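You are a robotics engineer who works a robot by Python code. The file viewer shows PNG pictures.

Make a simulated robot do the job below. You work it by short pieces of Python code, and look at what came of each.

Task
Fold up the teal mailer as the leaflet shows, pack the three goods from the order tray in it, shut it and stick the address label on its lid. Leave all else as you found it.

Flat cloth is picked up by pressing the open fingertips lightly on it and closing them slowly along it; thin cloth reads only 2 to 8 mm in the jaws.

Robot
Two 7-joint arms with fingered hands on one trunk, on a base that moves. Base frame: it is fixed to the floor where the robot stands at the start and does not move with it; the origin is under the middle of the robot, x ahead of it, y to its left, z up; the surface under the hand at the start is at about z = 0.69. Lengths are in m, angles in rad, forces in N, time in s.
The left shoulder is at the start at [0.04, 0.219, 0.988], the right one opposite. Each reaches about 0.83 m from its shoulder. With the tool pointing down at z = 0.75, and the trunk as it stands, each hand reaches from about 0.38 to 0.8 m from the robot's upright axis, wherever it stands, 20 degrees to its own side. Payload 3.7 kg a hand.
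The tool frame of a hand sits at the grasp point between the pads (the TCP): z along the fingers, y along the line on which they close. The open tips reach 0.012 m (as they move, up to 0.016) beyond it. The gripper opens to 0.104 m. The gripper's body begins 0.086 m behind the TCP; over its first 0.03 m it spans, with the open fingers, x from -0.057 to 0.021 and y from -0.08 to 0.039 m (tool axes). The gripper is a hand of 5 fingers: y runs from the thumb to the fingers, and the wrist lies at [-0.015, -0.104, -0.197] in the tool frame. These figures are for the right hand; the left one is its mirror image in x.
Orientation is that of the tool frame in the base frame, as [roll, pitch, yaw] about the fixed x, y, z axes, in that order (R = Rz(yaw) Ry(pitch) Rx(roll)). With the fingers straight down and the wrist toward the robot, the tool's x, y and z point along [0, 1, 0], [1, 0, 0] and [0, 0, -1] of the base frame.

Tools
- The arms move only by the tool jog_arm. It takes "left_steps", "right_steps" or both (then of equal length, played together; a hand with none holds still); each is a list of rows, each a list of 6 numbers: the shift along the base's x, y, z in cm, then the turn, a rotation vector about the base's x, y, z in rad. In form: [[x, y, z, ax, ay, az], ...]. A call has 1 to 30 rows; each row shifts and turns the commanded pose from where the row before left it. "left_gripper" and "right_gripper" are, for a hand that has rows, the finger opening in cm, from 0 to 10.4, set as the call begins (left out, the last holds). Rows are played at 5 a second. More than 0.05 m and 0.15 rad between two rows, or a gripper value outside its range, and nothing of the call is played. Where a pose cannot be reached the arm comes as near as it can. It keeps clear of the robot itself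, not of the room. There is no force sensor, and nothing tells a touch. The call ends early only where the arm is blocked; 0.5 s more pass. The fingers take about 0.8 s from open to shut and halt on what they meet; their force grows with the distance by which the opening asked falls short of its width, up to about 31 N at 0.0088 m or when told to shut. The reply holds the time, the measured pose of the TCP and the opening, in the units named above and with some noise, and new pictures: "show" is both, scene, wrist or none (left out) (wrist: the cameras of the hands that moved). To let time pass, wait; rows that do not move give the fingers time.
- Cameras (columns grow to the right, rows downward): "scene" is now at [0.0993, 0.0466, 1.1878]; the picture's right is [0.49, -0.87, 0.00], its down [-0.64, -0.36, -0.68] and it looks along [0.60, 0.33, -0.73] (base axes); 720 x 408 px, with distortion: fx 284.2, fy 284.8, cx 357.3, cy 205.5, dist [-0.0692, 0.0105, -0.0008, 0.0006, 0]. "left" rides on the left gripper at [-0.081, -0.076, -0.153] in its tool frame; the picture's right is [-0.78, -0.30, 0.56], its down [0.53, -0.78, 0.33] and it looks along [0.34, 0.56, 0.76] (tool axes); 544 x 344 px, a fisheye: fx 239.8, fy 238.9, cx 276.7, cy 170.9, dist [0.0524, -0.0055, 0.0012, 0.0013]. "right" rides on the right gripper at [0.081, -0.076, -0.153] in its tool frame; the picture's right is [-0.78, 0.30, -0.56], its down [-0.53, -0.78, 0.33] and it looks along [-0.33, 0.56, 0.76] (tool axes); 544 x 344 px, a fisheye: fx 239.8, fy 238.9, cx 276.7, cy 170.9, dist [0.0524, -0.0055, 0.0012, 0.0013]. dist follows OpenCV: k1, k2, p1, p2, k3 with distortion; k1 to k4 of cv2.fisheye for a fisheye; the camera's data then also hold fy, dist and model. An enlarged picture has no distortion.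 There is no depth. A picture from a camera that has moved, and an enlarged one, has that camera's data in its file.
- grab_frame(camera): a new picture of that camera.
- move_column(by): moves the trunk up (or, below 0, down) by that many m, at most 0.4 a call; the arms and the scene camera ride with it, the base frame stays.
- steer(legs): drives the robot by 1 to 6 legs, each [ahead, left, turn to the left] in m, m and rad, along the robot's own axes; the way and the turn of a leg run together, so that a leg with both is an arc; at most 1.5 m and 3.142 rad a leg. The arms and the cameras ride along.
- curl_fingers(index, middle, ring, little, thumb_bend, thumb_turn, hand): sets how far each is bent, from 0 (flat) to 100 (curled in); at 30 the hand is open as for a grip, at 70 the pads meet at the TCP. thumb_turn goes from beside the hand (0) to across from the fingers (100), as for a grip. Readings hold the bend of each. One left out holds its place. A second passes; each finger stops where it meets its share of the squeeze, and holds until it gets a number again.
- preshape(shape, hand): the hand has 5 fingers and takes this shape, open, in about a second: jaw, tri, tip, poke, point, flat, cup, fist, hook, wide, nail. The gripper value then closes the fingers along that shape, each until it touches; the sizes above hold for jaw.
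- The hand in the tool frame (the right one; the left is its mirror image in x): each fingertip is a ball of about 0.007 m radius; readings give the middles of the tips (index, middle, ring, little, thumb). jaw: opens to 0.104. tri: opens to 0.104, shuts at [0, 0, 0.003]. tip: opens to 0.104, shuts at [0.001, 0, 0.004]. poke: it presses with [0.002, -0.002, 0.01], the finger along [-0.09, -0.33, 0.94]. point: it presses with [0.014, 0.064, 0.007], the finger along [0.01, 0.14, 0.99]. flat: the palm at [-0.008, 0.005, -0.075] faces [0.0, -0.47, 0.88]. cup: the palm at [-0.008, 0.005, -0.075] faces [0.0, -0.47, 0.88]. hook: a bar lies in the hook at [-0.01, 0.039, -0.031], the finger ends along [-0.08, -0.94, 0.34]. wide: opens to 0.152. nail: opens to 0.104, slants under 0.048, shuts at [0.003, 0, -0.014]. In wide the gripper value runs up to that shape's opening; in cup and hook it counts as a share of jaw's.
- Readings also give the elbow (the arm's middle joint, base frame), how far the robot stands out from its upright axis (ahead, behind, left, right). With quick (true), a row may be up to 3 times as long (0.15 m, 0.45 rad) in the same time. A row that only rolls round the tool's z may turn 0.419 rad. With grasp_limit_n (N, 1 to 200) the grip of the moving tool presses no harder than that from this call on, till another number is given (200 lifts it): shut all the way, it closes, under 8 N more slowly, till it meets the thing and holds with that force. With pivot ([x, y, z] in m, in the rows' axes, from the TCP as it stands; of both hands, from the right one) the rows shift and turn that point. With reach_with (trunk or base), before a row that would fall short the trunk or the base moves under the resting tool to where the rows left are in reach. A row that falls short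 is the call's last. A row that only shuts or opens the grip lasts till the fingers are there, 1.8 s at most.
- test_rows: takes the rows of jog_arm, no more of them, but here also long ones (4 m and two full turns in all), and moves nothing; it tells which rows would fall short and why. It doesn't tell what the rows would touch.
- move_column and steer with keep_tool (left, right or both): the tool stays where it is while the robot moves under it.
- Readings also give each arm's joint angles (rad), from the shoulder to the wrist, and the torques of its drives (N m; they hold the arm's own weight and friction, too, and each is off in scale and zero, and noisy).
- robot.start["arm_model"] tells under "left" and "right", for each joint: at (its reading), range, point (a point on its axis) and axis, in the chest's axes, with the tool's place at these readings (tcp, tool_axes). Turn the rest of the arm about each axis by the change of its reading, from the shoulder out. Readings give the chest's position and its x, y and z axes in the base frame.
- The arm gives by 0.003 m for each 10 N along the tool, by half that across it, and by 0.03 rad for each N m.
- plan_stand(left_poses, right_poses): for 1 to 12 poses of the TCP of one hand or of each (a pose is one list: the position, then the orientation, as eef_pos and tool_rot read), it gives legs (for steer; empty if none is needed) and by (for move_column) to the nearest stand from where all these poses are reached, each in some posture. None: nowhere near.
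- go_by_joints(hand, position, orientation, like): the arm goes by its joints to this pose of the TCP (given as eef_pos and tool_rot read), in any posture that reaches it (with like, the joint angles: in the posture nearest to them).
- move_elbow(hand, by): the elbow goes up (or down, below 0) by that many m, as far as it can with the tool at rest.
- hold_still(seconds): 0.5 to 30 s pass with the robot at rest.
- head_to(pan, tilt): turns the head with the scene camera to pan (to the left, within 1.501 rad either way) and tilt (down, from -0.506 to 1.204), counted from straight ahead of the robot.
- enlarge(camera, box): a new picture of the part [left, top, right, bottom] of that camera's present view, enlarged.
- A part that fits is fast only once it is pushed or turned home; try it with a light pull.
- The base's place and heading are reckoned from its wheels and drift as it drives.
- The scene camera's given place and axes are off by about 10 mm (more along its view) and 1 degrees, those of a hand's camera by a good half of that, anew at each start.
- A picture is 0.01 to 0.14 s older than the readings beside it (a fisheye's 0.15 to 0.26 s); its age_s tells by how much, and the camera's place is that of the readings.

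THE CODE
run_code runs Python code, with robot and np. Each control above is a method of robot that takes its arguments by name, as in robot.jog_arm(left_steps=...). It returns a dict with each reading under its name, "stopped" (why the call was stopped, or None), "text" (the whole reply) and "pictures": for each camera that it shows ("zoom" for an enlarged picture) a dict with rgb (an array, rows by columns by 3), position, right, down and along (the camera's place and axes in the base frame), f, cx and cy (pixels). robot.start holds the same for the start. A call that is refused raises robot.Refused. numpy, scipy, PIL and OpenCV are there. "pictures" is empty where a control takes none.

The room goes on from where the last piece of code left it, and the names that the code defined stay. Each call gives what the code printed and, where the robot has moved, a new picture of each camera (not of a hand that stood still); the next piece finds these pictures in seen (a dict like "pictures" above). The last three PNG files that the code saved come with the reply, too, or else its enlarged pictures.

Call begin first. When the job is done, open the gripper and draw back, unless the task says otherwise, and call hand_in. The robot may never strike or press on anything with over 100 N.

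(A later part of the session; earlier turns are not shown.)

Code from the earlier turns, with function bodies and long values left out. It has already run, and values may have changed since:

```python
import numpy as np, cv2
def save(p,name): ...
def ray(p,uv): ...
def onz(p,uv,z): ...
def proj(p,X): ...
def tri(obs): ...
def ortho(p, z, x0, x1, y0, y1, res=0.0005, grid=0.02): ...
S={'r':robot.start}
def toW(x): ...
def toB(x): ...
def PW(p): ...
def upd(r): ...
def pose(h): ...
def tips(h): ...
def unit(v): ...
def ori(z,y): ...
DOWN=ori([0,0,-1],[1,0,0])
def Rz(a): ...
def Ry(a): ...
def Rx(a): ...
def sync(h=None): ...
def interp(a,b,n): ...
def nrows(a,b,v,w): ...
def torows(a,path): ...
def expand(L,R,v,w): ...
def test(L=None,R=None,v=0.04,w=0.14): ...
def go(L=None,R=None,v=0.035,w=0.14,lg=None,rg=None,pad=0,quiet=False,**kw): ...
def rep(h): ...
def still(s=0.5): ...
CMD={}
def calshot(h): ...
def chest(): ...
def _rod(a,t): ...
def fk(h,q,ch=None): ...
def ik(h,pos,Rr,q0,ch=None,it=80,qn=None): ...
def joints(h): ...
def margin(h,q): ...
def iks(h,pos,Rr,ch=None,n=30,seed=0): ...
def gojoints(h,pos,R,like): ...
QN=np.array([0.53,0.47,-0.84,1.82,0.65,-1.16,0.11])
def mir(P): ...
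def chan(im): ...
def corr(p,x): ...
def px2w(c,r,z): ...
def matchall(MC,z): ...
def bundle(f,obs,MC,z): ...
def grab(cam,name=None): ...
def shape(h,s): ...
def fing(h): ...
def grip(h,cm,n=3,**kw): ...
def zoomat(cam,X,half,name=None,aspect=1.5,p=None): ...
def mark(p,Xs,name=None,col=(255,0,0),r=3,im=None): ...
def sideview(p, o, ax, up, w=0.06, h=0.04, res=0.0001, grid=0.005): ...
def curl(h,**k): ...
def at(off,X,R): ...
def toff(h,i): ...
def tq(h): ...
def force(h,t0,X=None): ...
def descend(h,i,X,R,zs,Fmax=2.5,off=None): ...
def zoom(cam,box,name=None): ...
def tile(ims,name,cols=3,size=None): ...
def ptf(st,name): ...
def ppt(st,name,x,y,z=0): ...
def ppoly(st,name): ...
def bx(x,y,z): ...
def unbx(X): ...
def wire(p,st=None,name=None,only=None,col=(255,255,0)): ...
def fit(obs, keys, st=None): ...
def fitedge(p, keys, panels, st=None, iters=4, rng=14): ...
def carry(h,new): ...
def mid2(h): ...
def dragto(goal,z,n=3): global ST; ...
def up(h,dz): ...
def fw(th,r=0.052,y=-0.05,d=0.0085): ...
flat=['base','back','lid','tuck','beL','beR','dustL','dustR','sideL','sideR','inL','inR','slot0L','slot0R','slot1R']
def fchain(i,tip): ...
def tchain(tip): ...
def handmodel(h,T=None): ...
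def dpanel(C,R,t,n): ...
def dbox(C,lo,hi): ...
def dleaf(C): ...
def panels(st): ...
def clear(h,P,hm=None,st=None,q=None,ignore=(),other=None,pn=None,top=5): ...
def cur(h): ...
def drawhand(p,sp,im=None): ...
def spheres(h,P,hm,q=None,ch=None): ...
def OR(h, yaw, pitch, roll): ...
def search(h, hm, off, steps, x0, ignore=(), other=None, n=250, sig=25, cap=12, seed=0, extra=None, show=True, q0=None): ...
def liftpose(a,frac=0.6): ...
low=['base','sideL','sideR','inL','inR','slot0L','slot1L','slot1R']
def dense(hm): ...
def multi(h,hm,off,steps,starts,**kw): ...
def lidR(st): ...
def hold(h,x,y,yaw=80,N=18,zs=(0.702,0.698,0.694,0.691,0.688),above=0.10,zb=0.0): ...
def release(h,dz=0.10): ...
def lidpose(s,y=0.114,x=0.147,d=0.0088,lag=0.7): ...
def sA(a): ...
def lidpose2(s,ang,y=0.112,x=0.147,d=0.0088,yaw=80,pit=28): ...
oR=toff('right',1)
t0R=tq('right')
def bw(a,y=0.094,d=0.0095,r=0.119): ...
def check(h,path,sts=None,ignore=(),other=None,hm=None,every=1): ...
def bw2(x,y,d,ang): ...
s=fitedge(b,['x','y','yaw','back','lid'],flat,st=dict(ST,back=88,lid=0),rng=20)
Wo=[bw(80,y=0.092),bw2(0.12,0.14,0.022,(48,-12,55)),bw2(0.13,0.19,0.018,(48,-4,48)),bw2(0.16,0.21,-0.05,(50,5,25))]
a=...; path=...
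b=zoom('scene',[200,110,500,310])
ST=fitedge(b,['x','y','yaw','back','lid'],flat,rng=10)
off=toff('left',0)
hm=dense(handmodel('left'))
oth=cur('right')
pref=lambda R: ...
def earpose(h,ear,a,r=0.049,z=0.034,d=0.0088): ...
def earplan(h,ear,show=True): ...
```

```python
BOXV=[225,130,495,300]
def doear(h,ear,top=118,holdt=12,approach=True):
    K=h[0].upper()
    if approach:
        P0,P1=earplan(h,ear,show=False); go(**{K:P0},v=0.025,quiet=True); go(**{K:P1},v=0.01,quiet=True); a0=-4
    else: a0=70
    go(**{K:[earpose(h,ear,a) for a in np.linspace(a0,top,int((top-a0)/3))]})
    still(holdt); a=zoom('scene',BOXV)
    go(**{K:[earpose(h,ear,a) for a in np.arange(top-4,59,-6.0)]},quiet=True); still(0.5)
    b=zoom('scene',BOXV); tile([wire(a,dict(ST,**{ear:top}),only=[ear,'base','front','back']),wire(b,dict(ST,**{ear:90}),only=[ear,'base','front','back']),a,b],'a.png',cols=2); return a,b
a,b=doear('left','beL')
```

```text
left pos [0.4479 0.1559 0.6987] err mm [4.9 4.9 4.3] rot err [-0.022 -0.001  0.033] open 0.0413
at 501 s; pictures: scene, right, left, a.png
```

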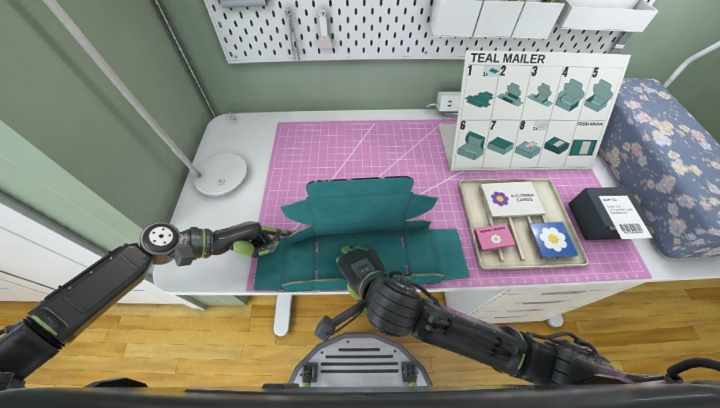

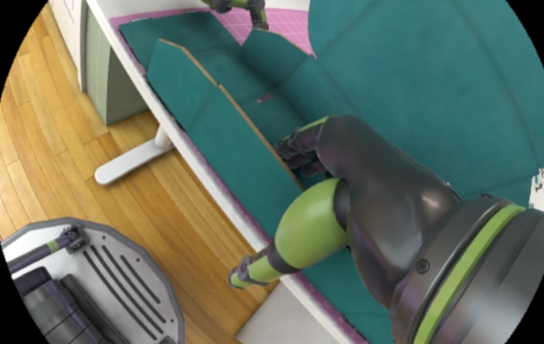

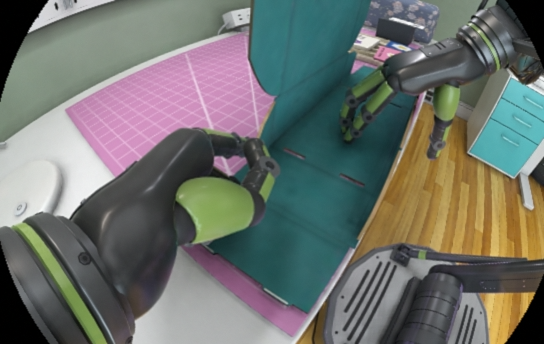

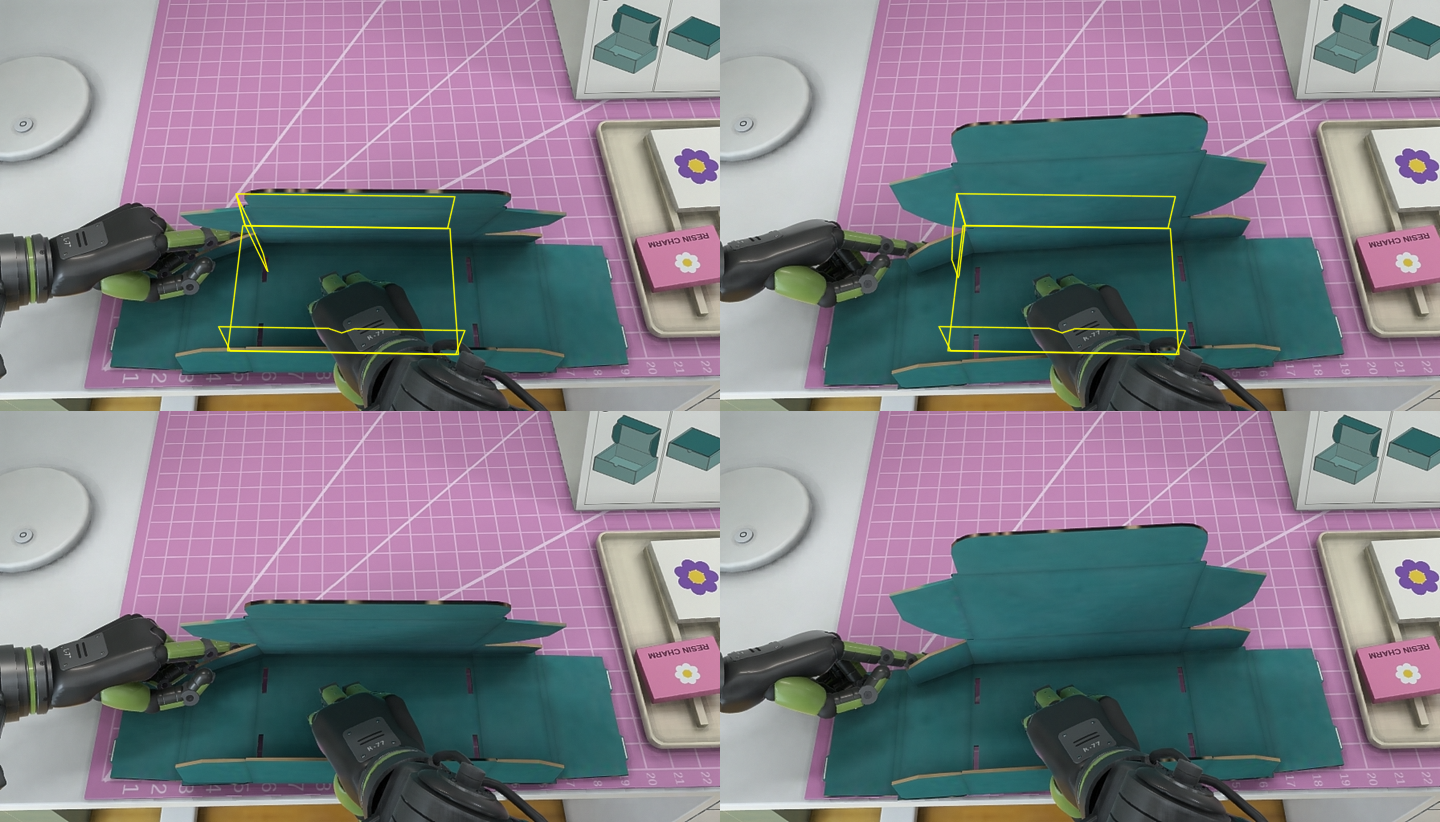

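```python
go(L=(CMD['left'][0]+[0.03,0.02,0.0],CMD['left'][1]),v=0.01); still(1)
c=zoom('scene',BOXV); r_=grab('right')
s=fit([(c,[104,384],'inL',-.061,.239),(c,[623,355],'inR',-.061,-.239),(c,[591,238],'inR',.061,-.239)],['x','y','yaw'])
s=fitedge(c,['x','y','yaw','back','lid'],flat,st=s,rng=20); tile([wire(c,s),c,wire(r_,s),zoom('right',[170,0,330,110])],'a.png',cols=2)
print(force('right',t0R,tips('right')[1]))
```

```text
left pos [0.448  0.2082 0.7124] err mm [-0.9 -0.2  0.6] rot err [-0.005 -0.002 -0.002] open 0.0361
{'x': 0.4275, 'y': -0.006, 'yaw': 2.9} res mm [0.4 0.4 0.2]
{'x': 0.427, 'y': -0.0074, 'yaw': 3.3, 'back': 97.0, 'lid': -19.8} n 228 med px 0.56
[ 0.1687  4.751  13.5986]
at 503 s; pictures: scene, left, a.png
```

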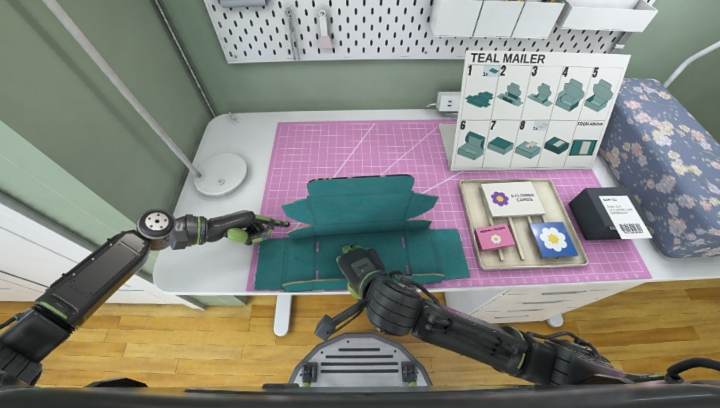

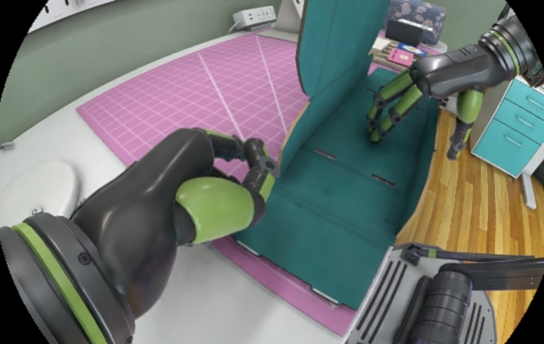

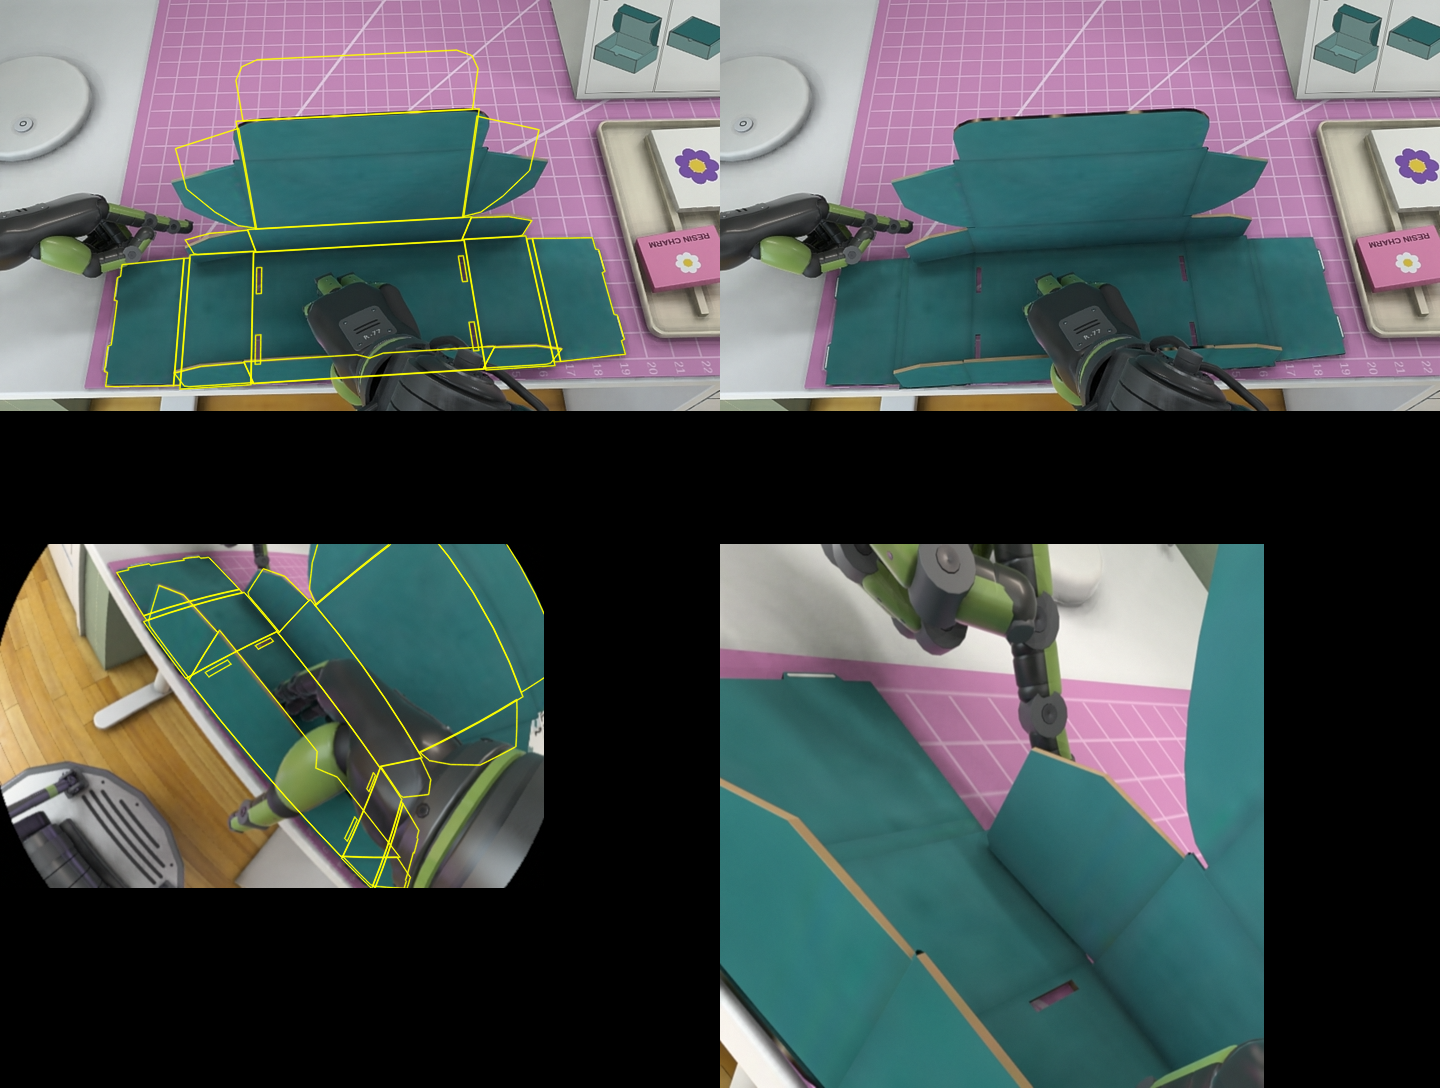

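```python
ST=fitedge(c,['x','y','yaw','back','lid'],flat,st=dict(s,lid=0,back=96),rng=10); ST['beL']=7
go(L=[(CMD['left'][0]+[0.0,0.04,0.04],CMD['left'][1]),([0.43,0.25,0.80],OR('left',45,10,20))],v=0.02)
go(R=at(oR,bx(-0.015,0.0,0.045),CMD['right'][1]),v=0.008)
Rr=Rz(ST['yaw']+8)*DOWN
go(R=(bx(-0.0655,-0.03,0.045),Rr),v=0.012)
shape('right','tri'); 
grip('right',0.0,n=5,grasp_limit_n=15)
new=dict(x=0.462,y=0.015,yaw=0.0)
go(R=carry('right',new),v=0.006,w=0.03); ST.update(new)
b=zoom('scene',BOXV); ST=fitedge(b,['x','y','yaw'],low,rng=30,iters=6); wire(b,name='a.png')
```

```text
{'x': 0.4269, 'y': -0.0072, 'yaw': 3.3, 'back': 96.7, 'lid': -1.1} n 253 med px 0.5
left pos [0.4301 0.2497 0.8007] err mm [ 0.1 -0.3  0.7] rot err [-0.006 -0.002  0.007] open 0.0361
right pos [ 0.358  -0.021   0.7426] err mm [1.5 0.3 0.8] rot err [-0.003 -0.001 -0.001] open 0.0944
right pos [ 0.3652 -0.0417  0.7365] err mm [ 1.9 -0.8 -1.2] rot err [-0.001  0.002 -0.002] open 0.0944
right tri open 0.103 bend [32.0, 30.0, 94.0, 93.0, 30.0, 97.0] tips [[0.0078, 0.0532, 0.0039], [-0.0087, 0.059, 0.0038], [-0.0251, -0.0085, -0.0523], [-0.0371, -0.0088, -0.0571], [0.0002, -0.0587, 0.0031]]
right tri open 0.0065 bend [64.0, 71.0, 95.0, 96.0, 66.0, 100.0] tips [[0.0086, 0.0149, 0.0044], [-0.009, 0.0029, 0.0038], [-0.0253, -0.0068, -0.0564], [-0.0363, -0.0096, -0.0617], [-0.0006, -0.0144, 0.0038]]
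right pos [ 0.3963 -0.0142  0.7381] err mm [-0.2  0.8  0.4] rot err [-0.003 -0.001  0.005] open 0.0002
{'x': 0.4607, 'y': 0.0106, 'yaw': -1.6} n 115 med px 0.52
at 518 s; pictures: scene, right, left, a.png
```

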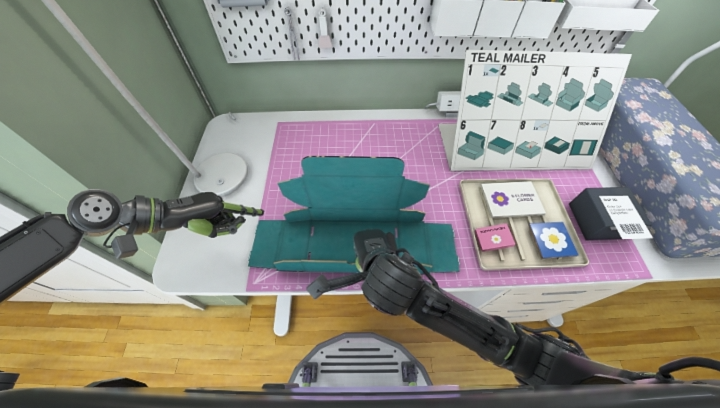

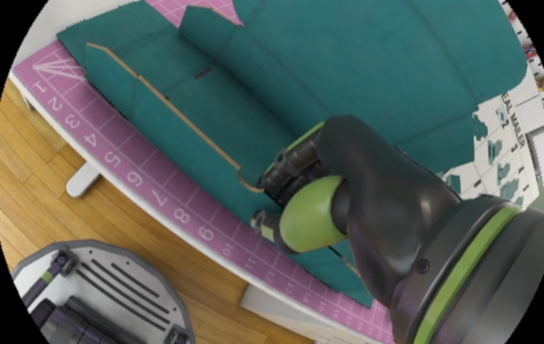

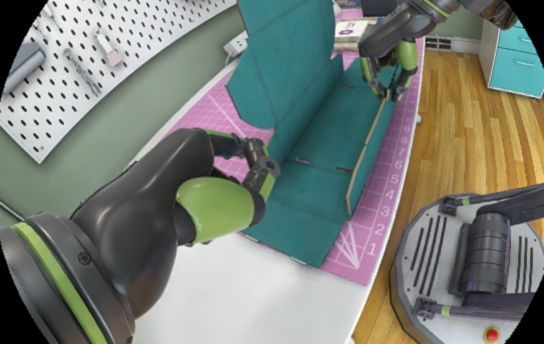

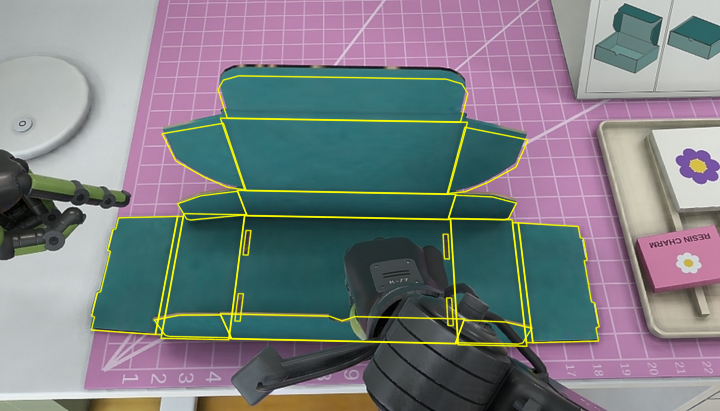

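```python
upd(robot.jog_arm(right_steps=[[0]*6]*3,right_gripper=5.0,grasp_limit_n=200))
go(R=up('right',0.065),v=0.02); shape('right','jaw'); grip('right',6.0)
ST.update(back=95.5,lid=-1)
t0R=hold('right',-0.018,-0.035,68,N=17,above=0.11)
print(clear('right',pose('right'),q=joints('right'),ignore=[('','base'),('','table')]))
off=toff('left',0)
def lp(back,lid,d=0.009): return at(off,ppt(dict(ST,back=back,lid=lid),'lid',0.23,0.075,d),Rz(ST['yaw'])*OR('left',35,40,10))
pth=[lp(95.5,-1,0.04),lp(95.5,-1),lp(88,-6),lp(81,-11)]
check('left',interp(CMD['left'],pth[0],4),other=cur('right')); check('left',pth[1:],[ST,dict(ST,back=88,lid=-6),dict(ST,back=81,lid=-11)],other=cur('right'),ignore=[('indextip','lid')])
```

```text
right pos [ 0.3965 -0.0139  0.8022] err mm [ 0.   1.1 -0.5] rot err [-0.003 -0.001  0.007] open 0.05
right jaw open 0.1014 bend [31.0, 30.0, 35.0, 40.0, 30.0, 97.0] tips [[0.0059, 0.058, 0.003], [-0.0104, 0.0591, 0.0044], [-0.0291, 0.0528, 0.0018], [-0.043, 0.049, -0.0147], [-0.0004, -0.0591, 0.0019]]
right jaw open 0.0589 bend [47.0, 47.0, 47.0, 48.0, 47.0, 100.0] tips [[0.0063, 0.0368, 0.0038], [-0.0112, 0.0366, 0.0043], [-0.0277, 0.0384, -0.0004], [-0.0423, 0.036, -0.0107], [-0.0009, -0.0379, 0.0033]]
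hold right 0.698 [-0.6 -3.2 18.7] [2.7 2.  8.4]
[(11.5, 'little', 'lid'), (11.7, 'little', 'back'), (12.5, 'thumb', 'front'), (22.6, 'thumb', 'feR'), (27.5, 'thumbtip', 'sideR')]
0 [(34.7, 'indextip', 'dustL'), (67.3, 'indextip', 'lid'), (81.2, 'indextip', 'beL')] 0.0 mg 0.45 j4 2.06
1 [(31.6, 'indextip', 'dustL'), (44.3, 'indextip', 'lid'), (59.8, 'index', 'tuck')] 0.0 mg 0.37 j4 2.14
2 [(30.9, 'indextip', 'dustL'), (31.4, 'indextip', 'lid'), (42.8, 'index', 'tuck')] 0.0 mg 0.33 j4 2.19
3 [(31.5, 'indextip', 'lid'), (36.9, 'indextip', 'dustL'), (39.5, 'indextip', 'tuck')] 0.0 mg 0.31 j4 2.2
0 [(6.7, 'index', 'lid'), (11.8, 'index', 'tuck'), (12.3, 'index', 'dustL')] 0.0 mg 0.38 j4 2.13
1 [(9.8, 'index', 'lid'), (14.2, 'indextip', 'dustL'), (15.3, 'index', 'tuck')] 0.0 mg 0.46 j4 2.06
2 [(12.3, 'index', 'lid'), (14.6, 'indextip', 'dustL'), (18.6, 'indextip', 'tuck')] 0.0 mg 0.55 j4 1.96
at 530 s; pictures: scene, right
```

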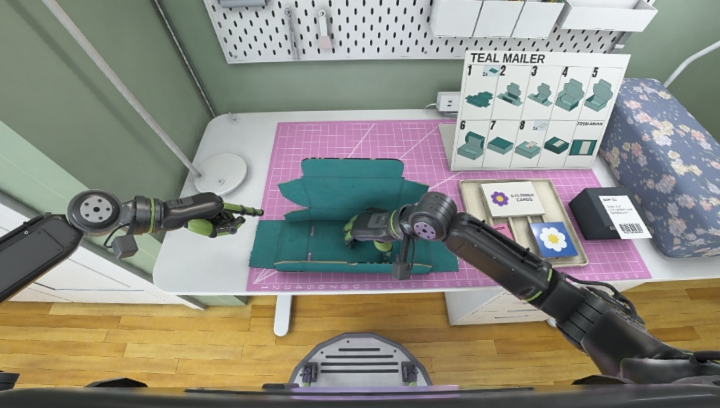

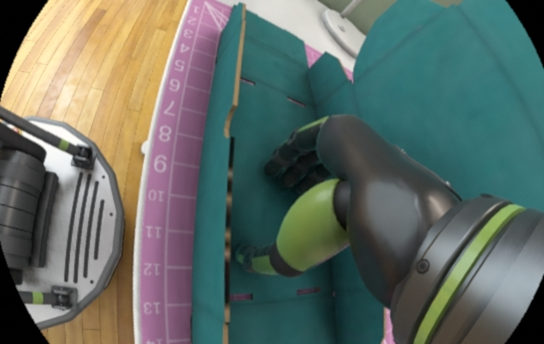

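```python
go(L=pth[0],v=0.025); go(L=pth[1:],v=0.005); still(10)
a=zoom('scene',[225,100,495,300]); s=fitedge(a,['x','y','yaw','back','lid'],flat,st=dict(ST,back=81,lid=-11),rng=10)
go(L=[lp(90,-3,0.03)],v=0.01); go(L=(CMD['left'][0]+[-0.02,0.12,0],CMD['left'][1])); still(0.5)
b=zoom('scene',[225,100,495,300]); ST=fitedge(b,['x','y','yaw','back','lid'],flat,st=dict(ST,back=86,lid=-6),rng=10); tile([wire(a,s),wire(b)],'a.png')
```

```text
left pos [0.4367 0.1169 0.8066] err mm [ 0.5 -1.4  1.7] rot err [-0.004  0.001 -0.   ] open 0.037
left pos [0.5253 0.1146 0.8057] err mm [-0.6 -1.2  0.8] rot err [-0.005  0.002 -0.003] open 0.0359
{'x': 0.4601, 'y': 0.0109, 'yaw': -1.5, 'back': 74.5, 'lid': -0.6} n 208 med px 0.49
left pos [0.464  0.1177 0.8104] err mm [-1.3  0.2  0.3] rot err [-0.005  0.    -0.002] open 0.0367
left pos [0.4467 0.2352 0.8085] err mm [ 1.4 -2.3 -1.6] rot err [-0.006  0.002 -0.003] open 0.037
{'x': 0.4603, 'y': 0.0111, 'yaw': -1.5, 'back': 82.9, 'lid': -1.9} n 222 med px 0.49
at 550 s; pictures: scene, left, a.png
```

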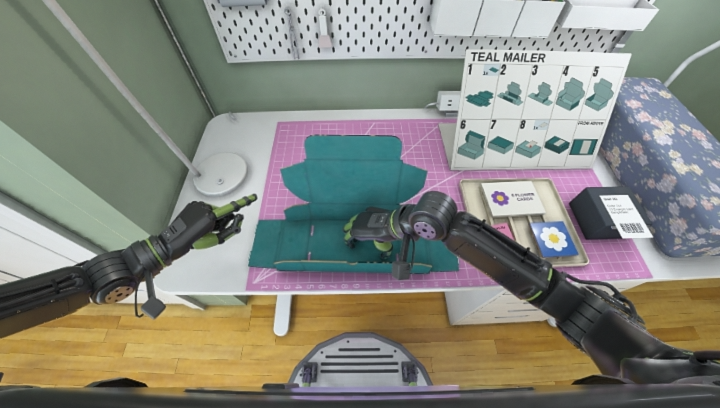

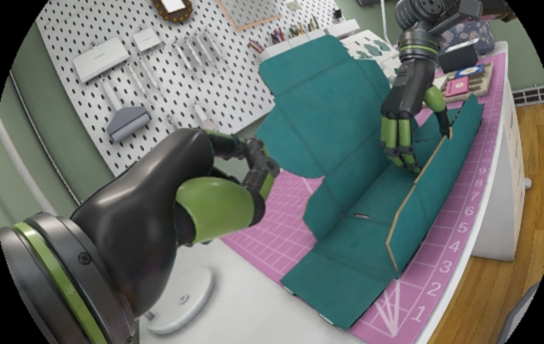

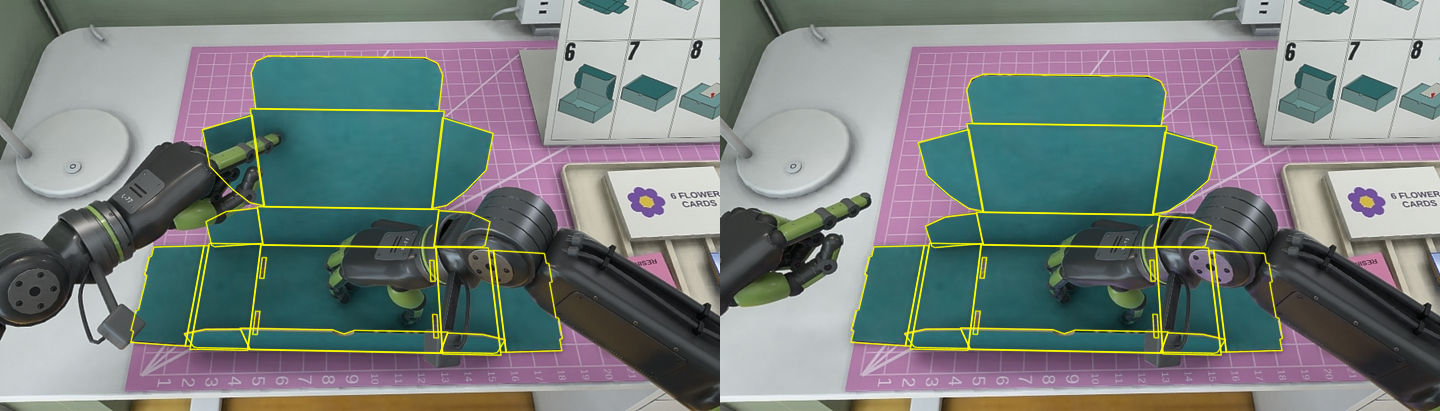

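```python
off=toff('left',0); hm=dense(handmodel('left')); oth=cur('right')
pref=lambda R: -3*np.linalg.norm((R*OR('left',50,10,15).inv()).as_rotvec())
ST['beL']=0
for ear,xx in (('beL',0.0665+0.015),('feL',-0.0665-0.015)):
    for angs in ((0,15,30),(45,60,75),(90,105,120)):
        steps=[(ppt(dict(ST,**{ear:a}),ear,xx,0.156,-0.0088),dict(ST,**{ear:max(a,0)},**({'beL':90} if ear=='feL' else {}))) for a in angs]
        print(ear,angs); multi('left',hm,off,steps,[[40,-5,35],[30,15,15]] if ear=='beL' else [[20,25,5],[40,20,20]],ignore=[('indextip',ear),('indextip','sideL'),('indextip','table'),('indextip','base'),('indextip','stripL'),('indextip','inL')],n=100,sig=10,other=oth,extra=pref,cap=9)
```

```text
beL (0, 15, 30)
   [ 53. -16.  44.] [([(9.0, 'index', 'beL'), (20.3, 'index', 'table')], 0.0, 0.33), ([(9.7, 'index', 'beL'), (21.9, 'index', 'sideL')], 0.0, 0.35)]
   [ 52. -11.  49.] [([(9.0, 'index', 'beL'), (14.1, 'little', 'table')], 0.0, 0.32), ([(10.7, 'index', 'beL'), (16.3, 'little', 'inL')], 0.0, 0.35)]
beL (45, 60, 75)
   [49.  6. 42.] [([(9.0, 'index', 'beL'), (10.0, 'little', 'inL')], 0.0, 0.52), ([(9.1, 'index', 'beL'), (12.1, 'little', 'inL')], 0.0, 0.57)]
   [48.  6. 42.] [([(9.0, 'index', 'beL'), (9.6, 'little', 'inL')], 0.0, 0.53), ([(9.2, 'index', 'beL'), (11.7, 'little', 'inL')], 0.0, 0.58)]
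beL (90, 105, 120)
   [60. 27. 14.] [([(8.2, 'index', 'beL'), (9.0, 'ring', 'inL')], 0.0, 0.74), ([(8.6, 'ring', 'inL'), (8.7, 'ring', 'stripL')], 0.0, 0.81)]
   [44. 19. 31.] [([(9.0, 'index', 'beL'), (9.1, 'ring', 'inL')], 0.0, 0.8), ([(8.3, 'index', 'beL'), (8.5, 'thumb', 'feL')], 0.0, 0.87)]
feL (0, 15, 30)
   [28. 24.  2.] [([(7.1, 'index', 'feL'), (17.1, 'middle', 'table')], 0.0, 0.35), ([(7.1, 'index', 'feL'), (7.4, 'thumb', 'table')], 0.0, 0.4)]
   [40. 22. -2.] [([(7.0, 'index', 'feL'), (18.2, 'middle', 'table')], 0.0, 0.4), ([(7.1, 'index', 'feL'), (7.5, 'thumb', 'table')], 0.0, 0.43)]
feL (45, 60, 75)
   [18. 20. 26.] [([(7.8, 'index', 'feL'), (8.0, 'ring', 'table')], 0.0, 0.5), ([(7.8, 'ring', 'inL'), (7.9, 'index', 'feL')], 0.0, 0.5)]
   [53. 25. 12.] [([(7.3, 'index', 'feL'), (7.5, 'ring', 'inL')], 0.0, 0.75), ([(7.4, 'middle', 'inL'), (7.5, 'index', 'feL')], 0.0, 0.76)]
feL (90, 105, 120)
   [79. 23. 18.] [([(7.3, 'index', 'feL'), (7.4, 'ring', 'inL')], 0.0, 0.46), ([(7.3, 'index', 'feL'), (7.4, 'ring', 'inL')], 0.0, 0.51)]
   [45. 14. 31.] [([(8.2, 'index', 'feL'), (8.8, 'ring', 'inL')], 0.0, 0.81), ([(8.2, 'index', 'feL'), (8.8, 'ring', 'sideL')], 0.0, 0.76)]
at 550 s; pictures: none, as the robot has not moved
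```

```python
def earpose(h,ear,a,r=0.051,z=0.016,d=0.0088):
    s=1 if h=='left' else -1; back=ear[0]=='b'
    if back: k=[0,45,90,120]; ang=[np.interp(a,k,v) for v in ([48,47,48,52],[-10,2,14,20],[40,38,30,22])]
    else: k=[0,45,90,120]; ang=[np.interp(a,k,v) for v in ([32,36,45,48],[21,19,16,15],[3,14,24,26])]
    X=ppt(dict(ST,**{ear:a}),ear,(0.0665+z)*(1 if back else -1),s*(0.105+r),-d)
    return at(toff(h,0),X,Rz(ST['yaw'])*OR(h,*ang))
P0,P1=earplan('left','beL')
```

```text
0 [(51.9, 'indextip', 'dustL'), (81.4, 'wrist', 'closet'), (90.8, 'indextip', 'beL')] 0.0 mg 0.57 j4 1.94
1 [(39.4, 'indextip', 'dustL'), (41.7, 'wrist', 'closet'), (61.9, 'indextip', 'beL')] 0.0 mg 0.74 j4 1.77
2 [(30.7, 'arm', 'closet'), (35.7, 'indextip', 'beL'), (42.1, 'index', 'dustL')] 0.0 mg 0.68 j4 1.53
3 [(20.0, 'indextip', 'beL'), (26.7, 'arm', 'closet'), (41.6, 'wrist', 'stem')] 0.0 mg 0.59 j4 1.21
4 [(10.0, 'indextip', 'beL'), (33.3, 'indextip', 'table'), (34.2, 'arm', 'closet')] 0.0 mg 0.59 j4 1.19
5 [(8.2, 'indextip', 'beL'), (19.9, 'indextip', 'table'), (24.4, 'indextip', 'sideL')] 0.0 mg 0.6 j4 1.17
6 [(6.6, 'indextip', 'table'), (11.2, 'thumbtip', 'beL'), (16.3, 'indextip', 'sideL')] 0.0 mg 0.61 j4 1.14
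0 [(6.9, 'index', 'beL'), (8.0, 'indextip', 'table'), (9.2, 'indextip', 'sideL')] 0.0 mg 0.09 j4 1.21
1 [(7.2, 'index', 'beL'), (8.0, 'indextip', 'sideL'), (9.7, 'indextip', 'table')] 0.0 mg 0.13 j4 1.29
2 [(7.5, 'index', 'beL'), (9.6, 'indextip', 'sideL'), (11.3, 'indextip', 'table')] 0.0 mg 0.17 j4 1.36
3 [(7.8, 'index', 'beL'), (11.1, 'indextip', 'sideL'), (12.8, 'indextip', 'table')] 0.0 mg 0.22 j4 1.42
4 [(7.6, 'index', 'beL'), (12.3, 'indextip', 'sideL'), (14.0, 'indextip', 'table')] 0.0 mg 0.28 j4 1.49
5 [(7.5, 'index', 'beL'), (13.2, 'indextip', 'sideL'), (14.9, 'indextip', 'table')] 0.0 mg 0.35 j4 1.55
6 [(7.7, 'index', 'beL'), (13.7, 'indextip', 'sideL'), (14.6, 'indextip', 'base')] 0.0 mg 0.44 j4 1.59
7 [(7.5, 'index', 'beL'), (13.8, 'indextip', 'base'), (14.9, 'indextip', 'sideL')] 0.0 mg 0.52 j4 1.62
8 [(7.5, 'index', 'beL'), (13.4, 'indextip', 'base'), (15.0, 'thumb', 'feL')] 0.0 mg 0.6 j4 1.63
every row is in reach
left fingertips at the last pose, as now bent (base frame): [[0.377, 0.759, 0.715], [0.335, 0.842, 0.733], [0.344, 0.855, 0.731], [0.353, 0.863, 0.731], [0.339, 0.784, 0.741]]
at 550 s; pictures: scene
```

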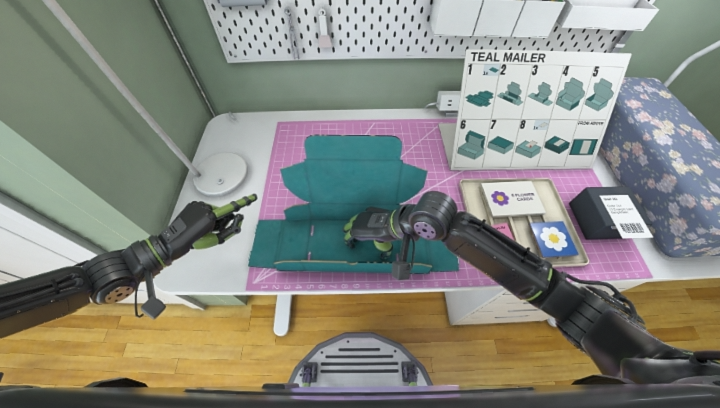

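```python
go(L=P0,v=0.025,quiet=True); go(L=P1,v=0.008); still(); t0L=tq('left')
go(L=[earpose('left','beL',a) for a in np.arange(-4,46,2.0)]); print(force('left',t0L,tips('left')[0]),toff('left',0))
a=zoom('scene',[255,170,385,280]); tile([wire(a,dict(ST,beL=45)),a],'a.png')
```

```text
left pos [0.5075 0.2169 0.7152] err mm [-1.  -1.2 -0.7] rot err [0.001 0.003 0.006] open 0.037
left pos [0.4588 0.209  0.7082] err mm [ 0.4 -1.8  0.4] rot err [-0.009  0.005  0.008] open 0.0396
[ 2.5455 -0.1812  0.4491] [ 0.0049  0.0682 -0.0025]
at 560 s; pictures: scene, left, a.png
```

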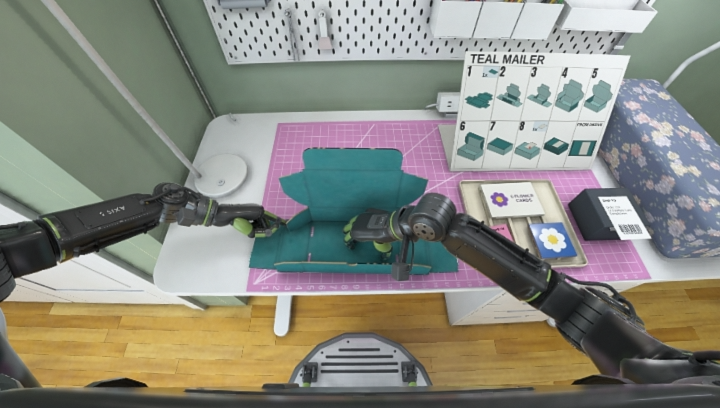

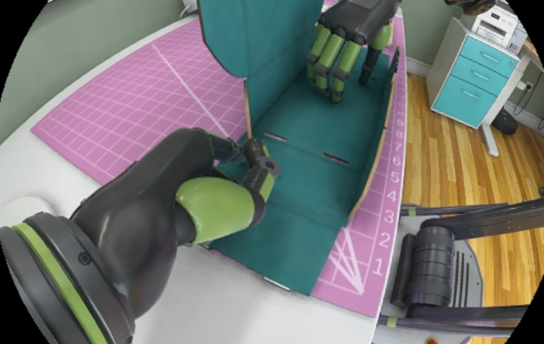

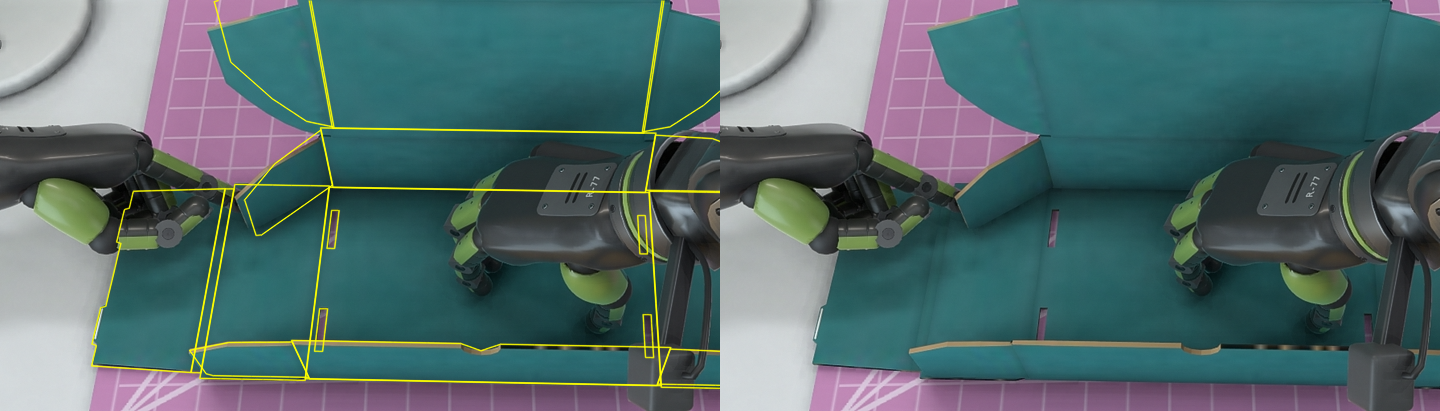

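```python
def earseg(h,ear,a0,a1,r=0.048,step=2.5):
    K=h[0].upper(); n=int(abs(a1-a0)/step); P=[earpose(h,ear,a,r=r) for a in np.linspace(a0,a1,n+1)]
    e=CMD[h][0]-P[0][0]; P=[(p+e*(1-k/n),R) for k,(p,R) in enumerate(P)][1:]
    go(**{K:P},quiet=True); print(a1,'tip',np.round(unbx(tips(h)[0]),4),toff(h,0))
ims=[]
for a0,a1 in ((44,65),(65,85),(85,105),(105,120)):
    earseg('left','beL',a0,a1); ims.append(wire(zoom('scene',[255,170,385,280]),dict(ST,beL=a1),only=['beL','back','base']))
tile(ims,'a.png',cols=2)
```

```text
65 tip [0.0257 0.1354 0.0181] [ 0.005   0.0639 -0.0011]
85 tip [0.0201 0.1179 0.0234] [ 0.005   0.0639 -0.0011]
105 tip [0.0175 0.098  0.0234] [ 0.005   0.0639 -0.0011]
120 tip [0.0224 0.0877 0.0231] [ 0.005   0.0639 -0.0011]
at 568 s; pictures: scene, left, a.png
```

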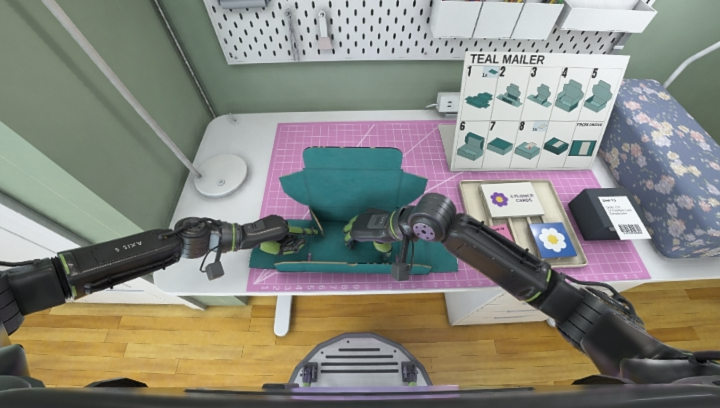

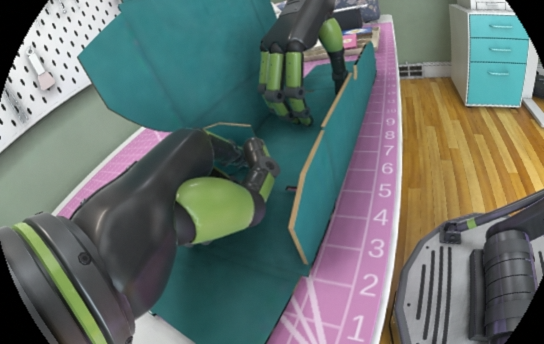

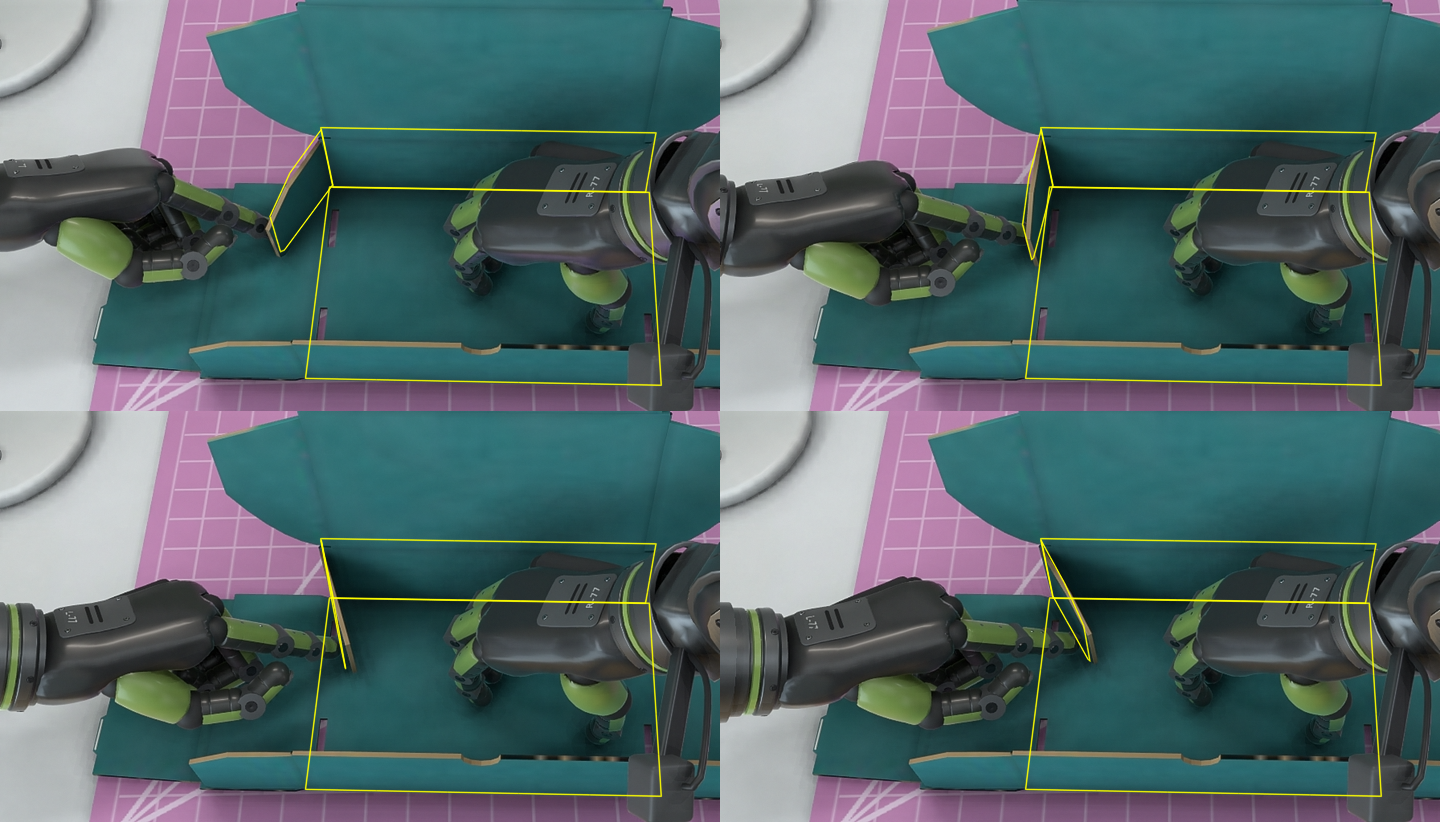

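```python
still(10); earseg('left','beL',120,65,step=6); go(L=(CMD['left'][0]+[0,0.03,0.01],CMD['left'][1]),v=0.015)
b=zoom('scene',[255,170,385,280]); tile([wire(b,dict(ST,beL=90)),b],'a.png'); fing('left')
```

```text
65 tip [0.0288 0.1307 0.0227] [ 0.005   0.0648 -0.0009]
left pos [0.4462 0.2158 0.7192] err mm [-1.2 -2.6  1.9] rot err [-0.003  0.001  0.002] open 0.0387
left fingers open 0.0387 bend [25.0, 100.0, 100.0, 100.0, 100.0, 80.0] tips [[0.005, 0.0648, -0.0009], [0.0102, -0.0069, -0.0579], [0.0246, -0.0097, -0.0629], [0.0362, -0.0086, -0.0673], [-0.0235, 0.0359, -0.0354]]
at 581 s; pictures: scene, left, a.png
```

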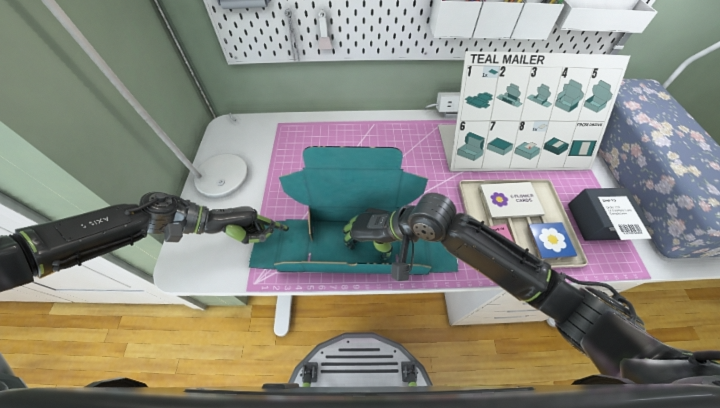

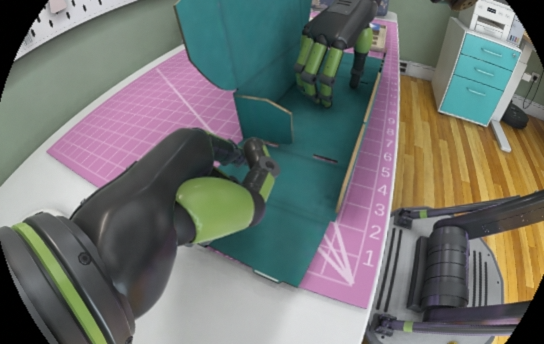

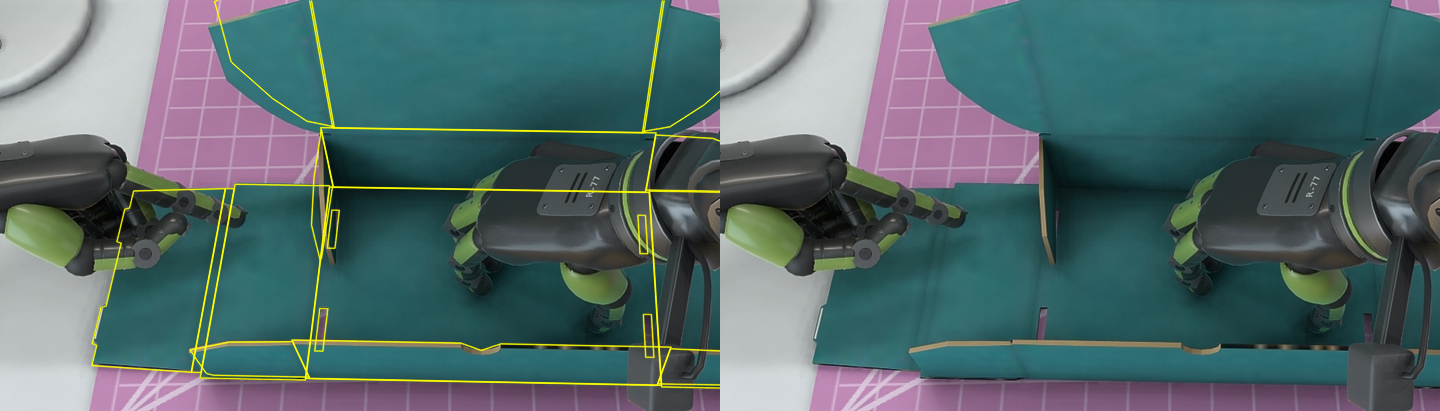

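```python
ST=fit([(b,[335,264],'beL',.072,.1665),(b,[325,228],'beL',.111,.1665),(b,[323,135],'back',.129,.105),(b,[191,351],'feL',-.111,.1665),(b,[462,347],'front',-.1295,.011)],['beL','back','front'],st=dict(ST,beL=97))
go(L=(CMD['left'][0]+[-0.02,0.03,0.06],CMD['left'][1]),v=0.02)
curl('left',index=24); 
P0,P1=earplan('left','feL')
```

```text
{'beL': 98.2, 'back': 86.3, 'front': 88.2} res mm [1.1 1.8 2.9 1.1 1. ]
left pos [0.4275 0.2449 0.7765] err mm [ 0.1 -3.5 -0.8] rot err [-0.002 -0.002  0.002] open 0.0387
left fingers open 0.0349 bend [24.0, 100.0, 100.0, 100.0, 100.0, 80.0] tips [[-0.007, 0.0668, -0.0013], [0.0102, -0.0069, -0.0579], [0.0246, -0.0097, -0.0629], [0.0362, -0.0086, -0.0673], [-0.0235, 0.0359, -0.0354]]
0 [(58.6, 'indextip', 'feL'), (67.1, 'wrist', 'closet'), (78.1, 'indextip', 'inL')] 0.0 mg 0.63 j4 1.88
1 [(37.8, 'indextip', 'feL'), (67.2, 'indextip', 'inL'), (67.9, 'indextip', 'stripL')] 0.0 mg 0.47 j4 2.04
2 [(22.8, 'indextip', 'feL'), (56.9, 'indextip', 'inL'), (57.9, 'indextip', 'stripL')] 0.0 mg 0.35 j4 2.16
3 [(24.4, 'indextip', 'feL'), (48.6, 'indextip', 'table'), (51.7, 'indextip', 'inL')] 0.0 mg 0.17 j4 2.21
4 [(14.6, 'indextip', 'feL'), (35.2, 'indextip', 'table'), (38.5, 'indextip', 'sideL')] 0.0 mg 0.27 j4 2.19
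5 [(11.1, 'indextip', 'feL'), (21.9, 'indextip', 'table'), (26.2, 'indextip', 'sideL')] 0.0 mg 0.35 j4 2.16
6 [(8.6, 'indextip', 'table'), (11.5, 'indextip', 'feL'), (16.3, 'indextip', 'sideL')] 0.0 mg 0.38 j4 2.13
0 [(3.2, 'index', 'feL'), (8.9, 'indextip', 'table'), (9.3, 'indextip', 'sideL')] 0.0 mg 0.39 j4 2.12
1 [(3.1, 'index', 'feL'), (7.6, 'indextip', 'sideL'), (9.3, 'indextip', 'table')] 0.0 mg 0.44 j4 2.07
2 [(3.3, 'index', 'feL'), (8.1, 'indextip', 'sideL'), (9.8, 'indextip', 'table')] 0.0 mg 0.47 j4 2.02
3 [(3.7, 'index', 'feL'), (8.4, 'indextip', 'sideL'), (10.1, 'indextip', 'table')] 0.0 mg 0.12 j4 1.96
4 [(4.3, 'index', 'feL'), (8.8, 'indextip', 'sideL'), (10.5, 'indextip', 'table')] 0.042 mg 0.03 j4 1.9
5 [(5.1, 'index', 'feL'), (9.0, 'indextip', 'sideL'), (10.7, 'indextip', 'table')] 0.129 mg 0.03 j4 1.86
6 [(6.1, 'index', 'feL'), (9.1, 'indextip', 'sideL'), (10.2, 'indextip', 'base')] 0.202 mg 0.03 j4 1.85
7 [(6.8, 'index', 'feL'), (9.1, 'indextip', 'base'), (10.5, 'indextip', 'sideL')] 0.213 mg 0.03 j4 1.85
8 [(7.2, 'index', 'feL'), (9.0, 'indextip', 'base'), (10.7, 'indextip', 'table')] 0.22 mg 0.03 j4 1.85
every row is in reach
left fingertips at the last pose, as now bent (base frame): [[0.338, 0.752, 0.71], [0.3, 0.835, 0.733], [0.308, 0.849, 0.731], [0.316, 0.857, 0.73], [0.307, 0.777, 0.74]]
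at 583 s; pictures: scene, left
```

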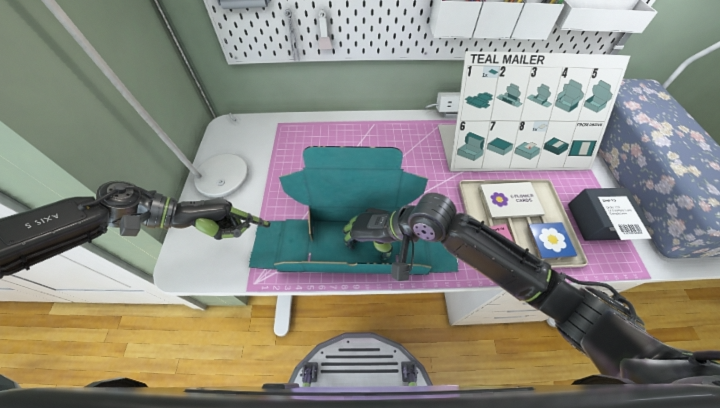

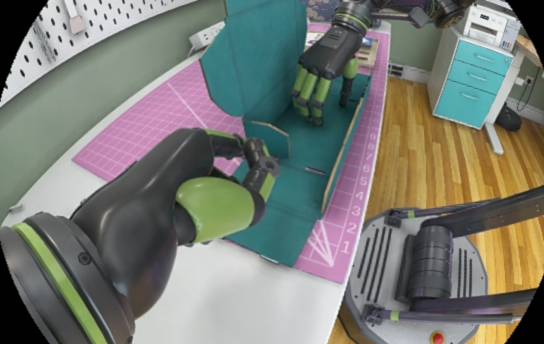

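```python
print(joints('left'),toW(S['r']['left_elbow']))
q,e=ik('left',*CMD['left'],QN,qn=QN); print(q,e,fk('left',q)[2][3])
r=upd(robot.move_elbow(hand='left',by=-0.10)); print(joints('left'),toW(S['r']['left_elbow'])); rep('left')
```

```text
[ 1.009  1.279 -1.597  1.684 -0.613  0.801  2.14 ] [0.2097 0.5145 1.07  ]
[ 0.0432  0.7047  0.0284  1.678   1.6484 -1.5088 -0.5926] 8.940833542956904e-07 [0.1476 0.4239 0.8897]
[ 0.161  1.066 -0.426  1.693 -1.138  1.119  2.464] [0.1648 0.4924 0.9687]
left pos [0.427 0.245 0.777] err mm [-0.4 -3.4 -0.3] rot err [-0.003 -0.001  0.003] open 0.0349
at 585 s; pictures: scene
```

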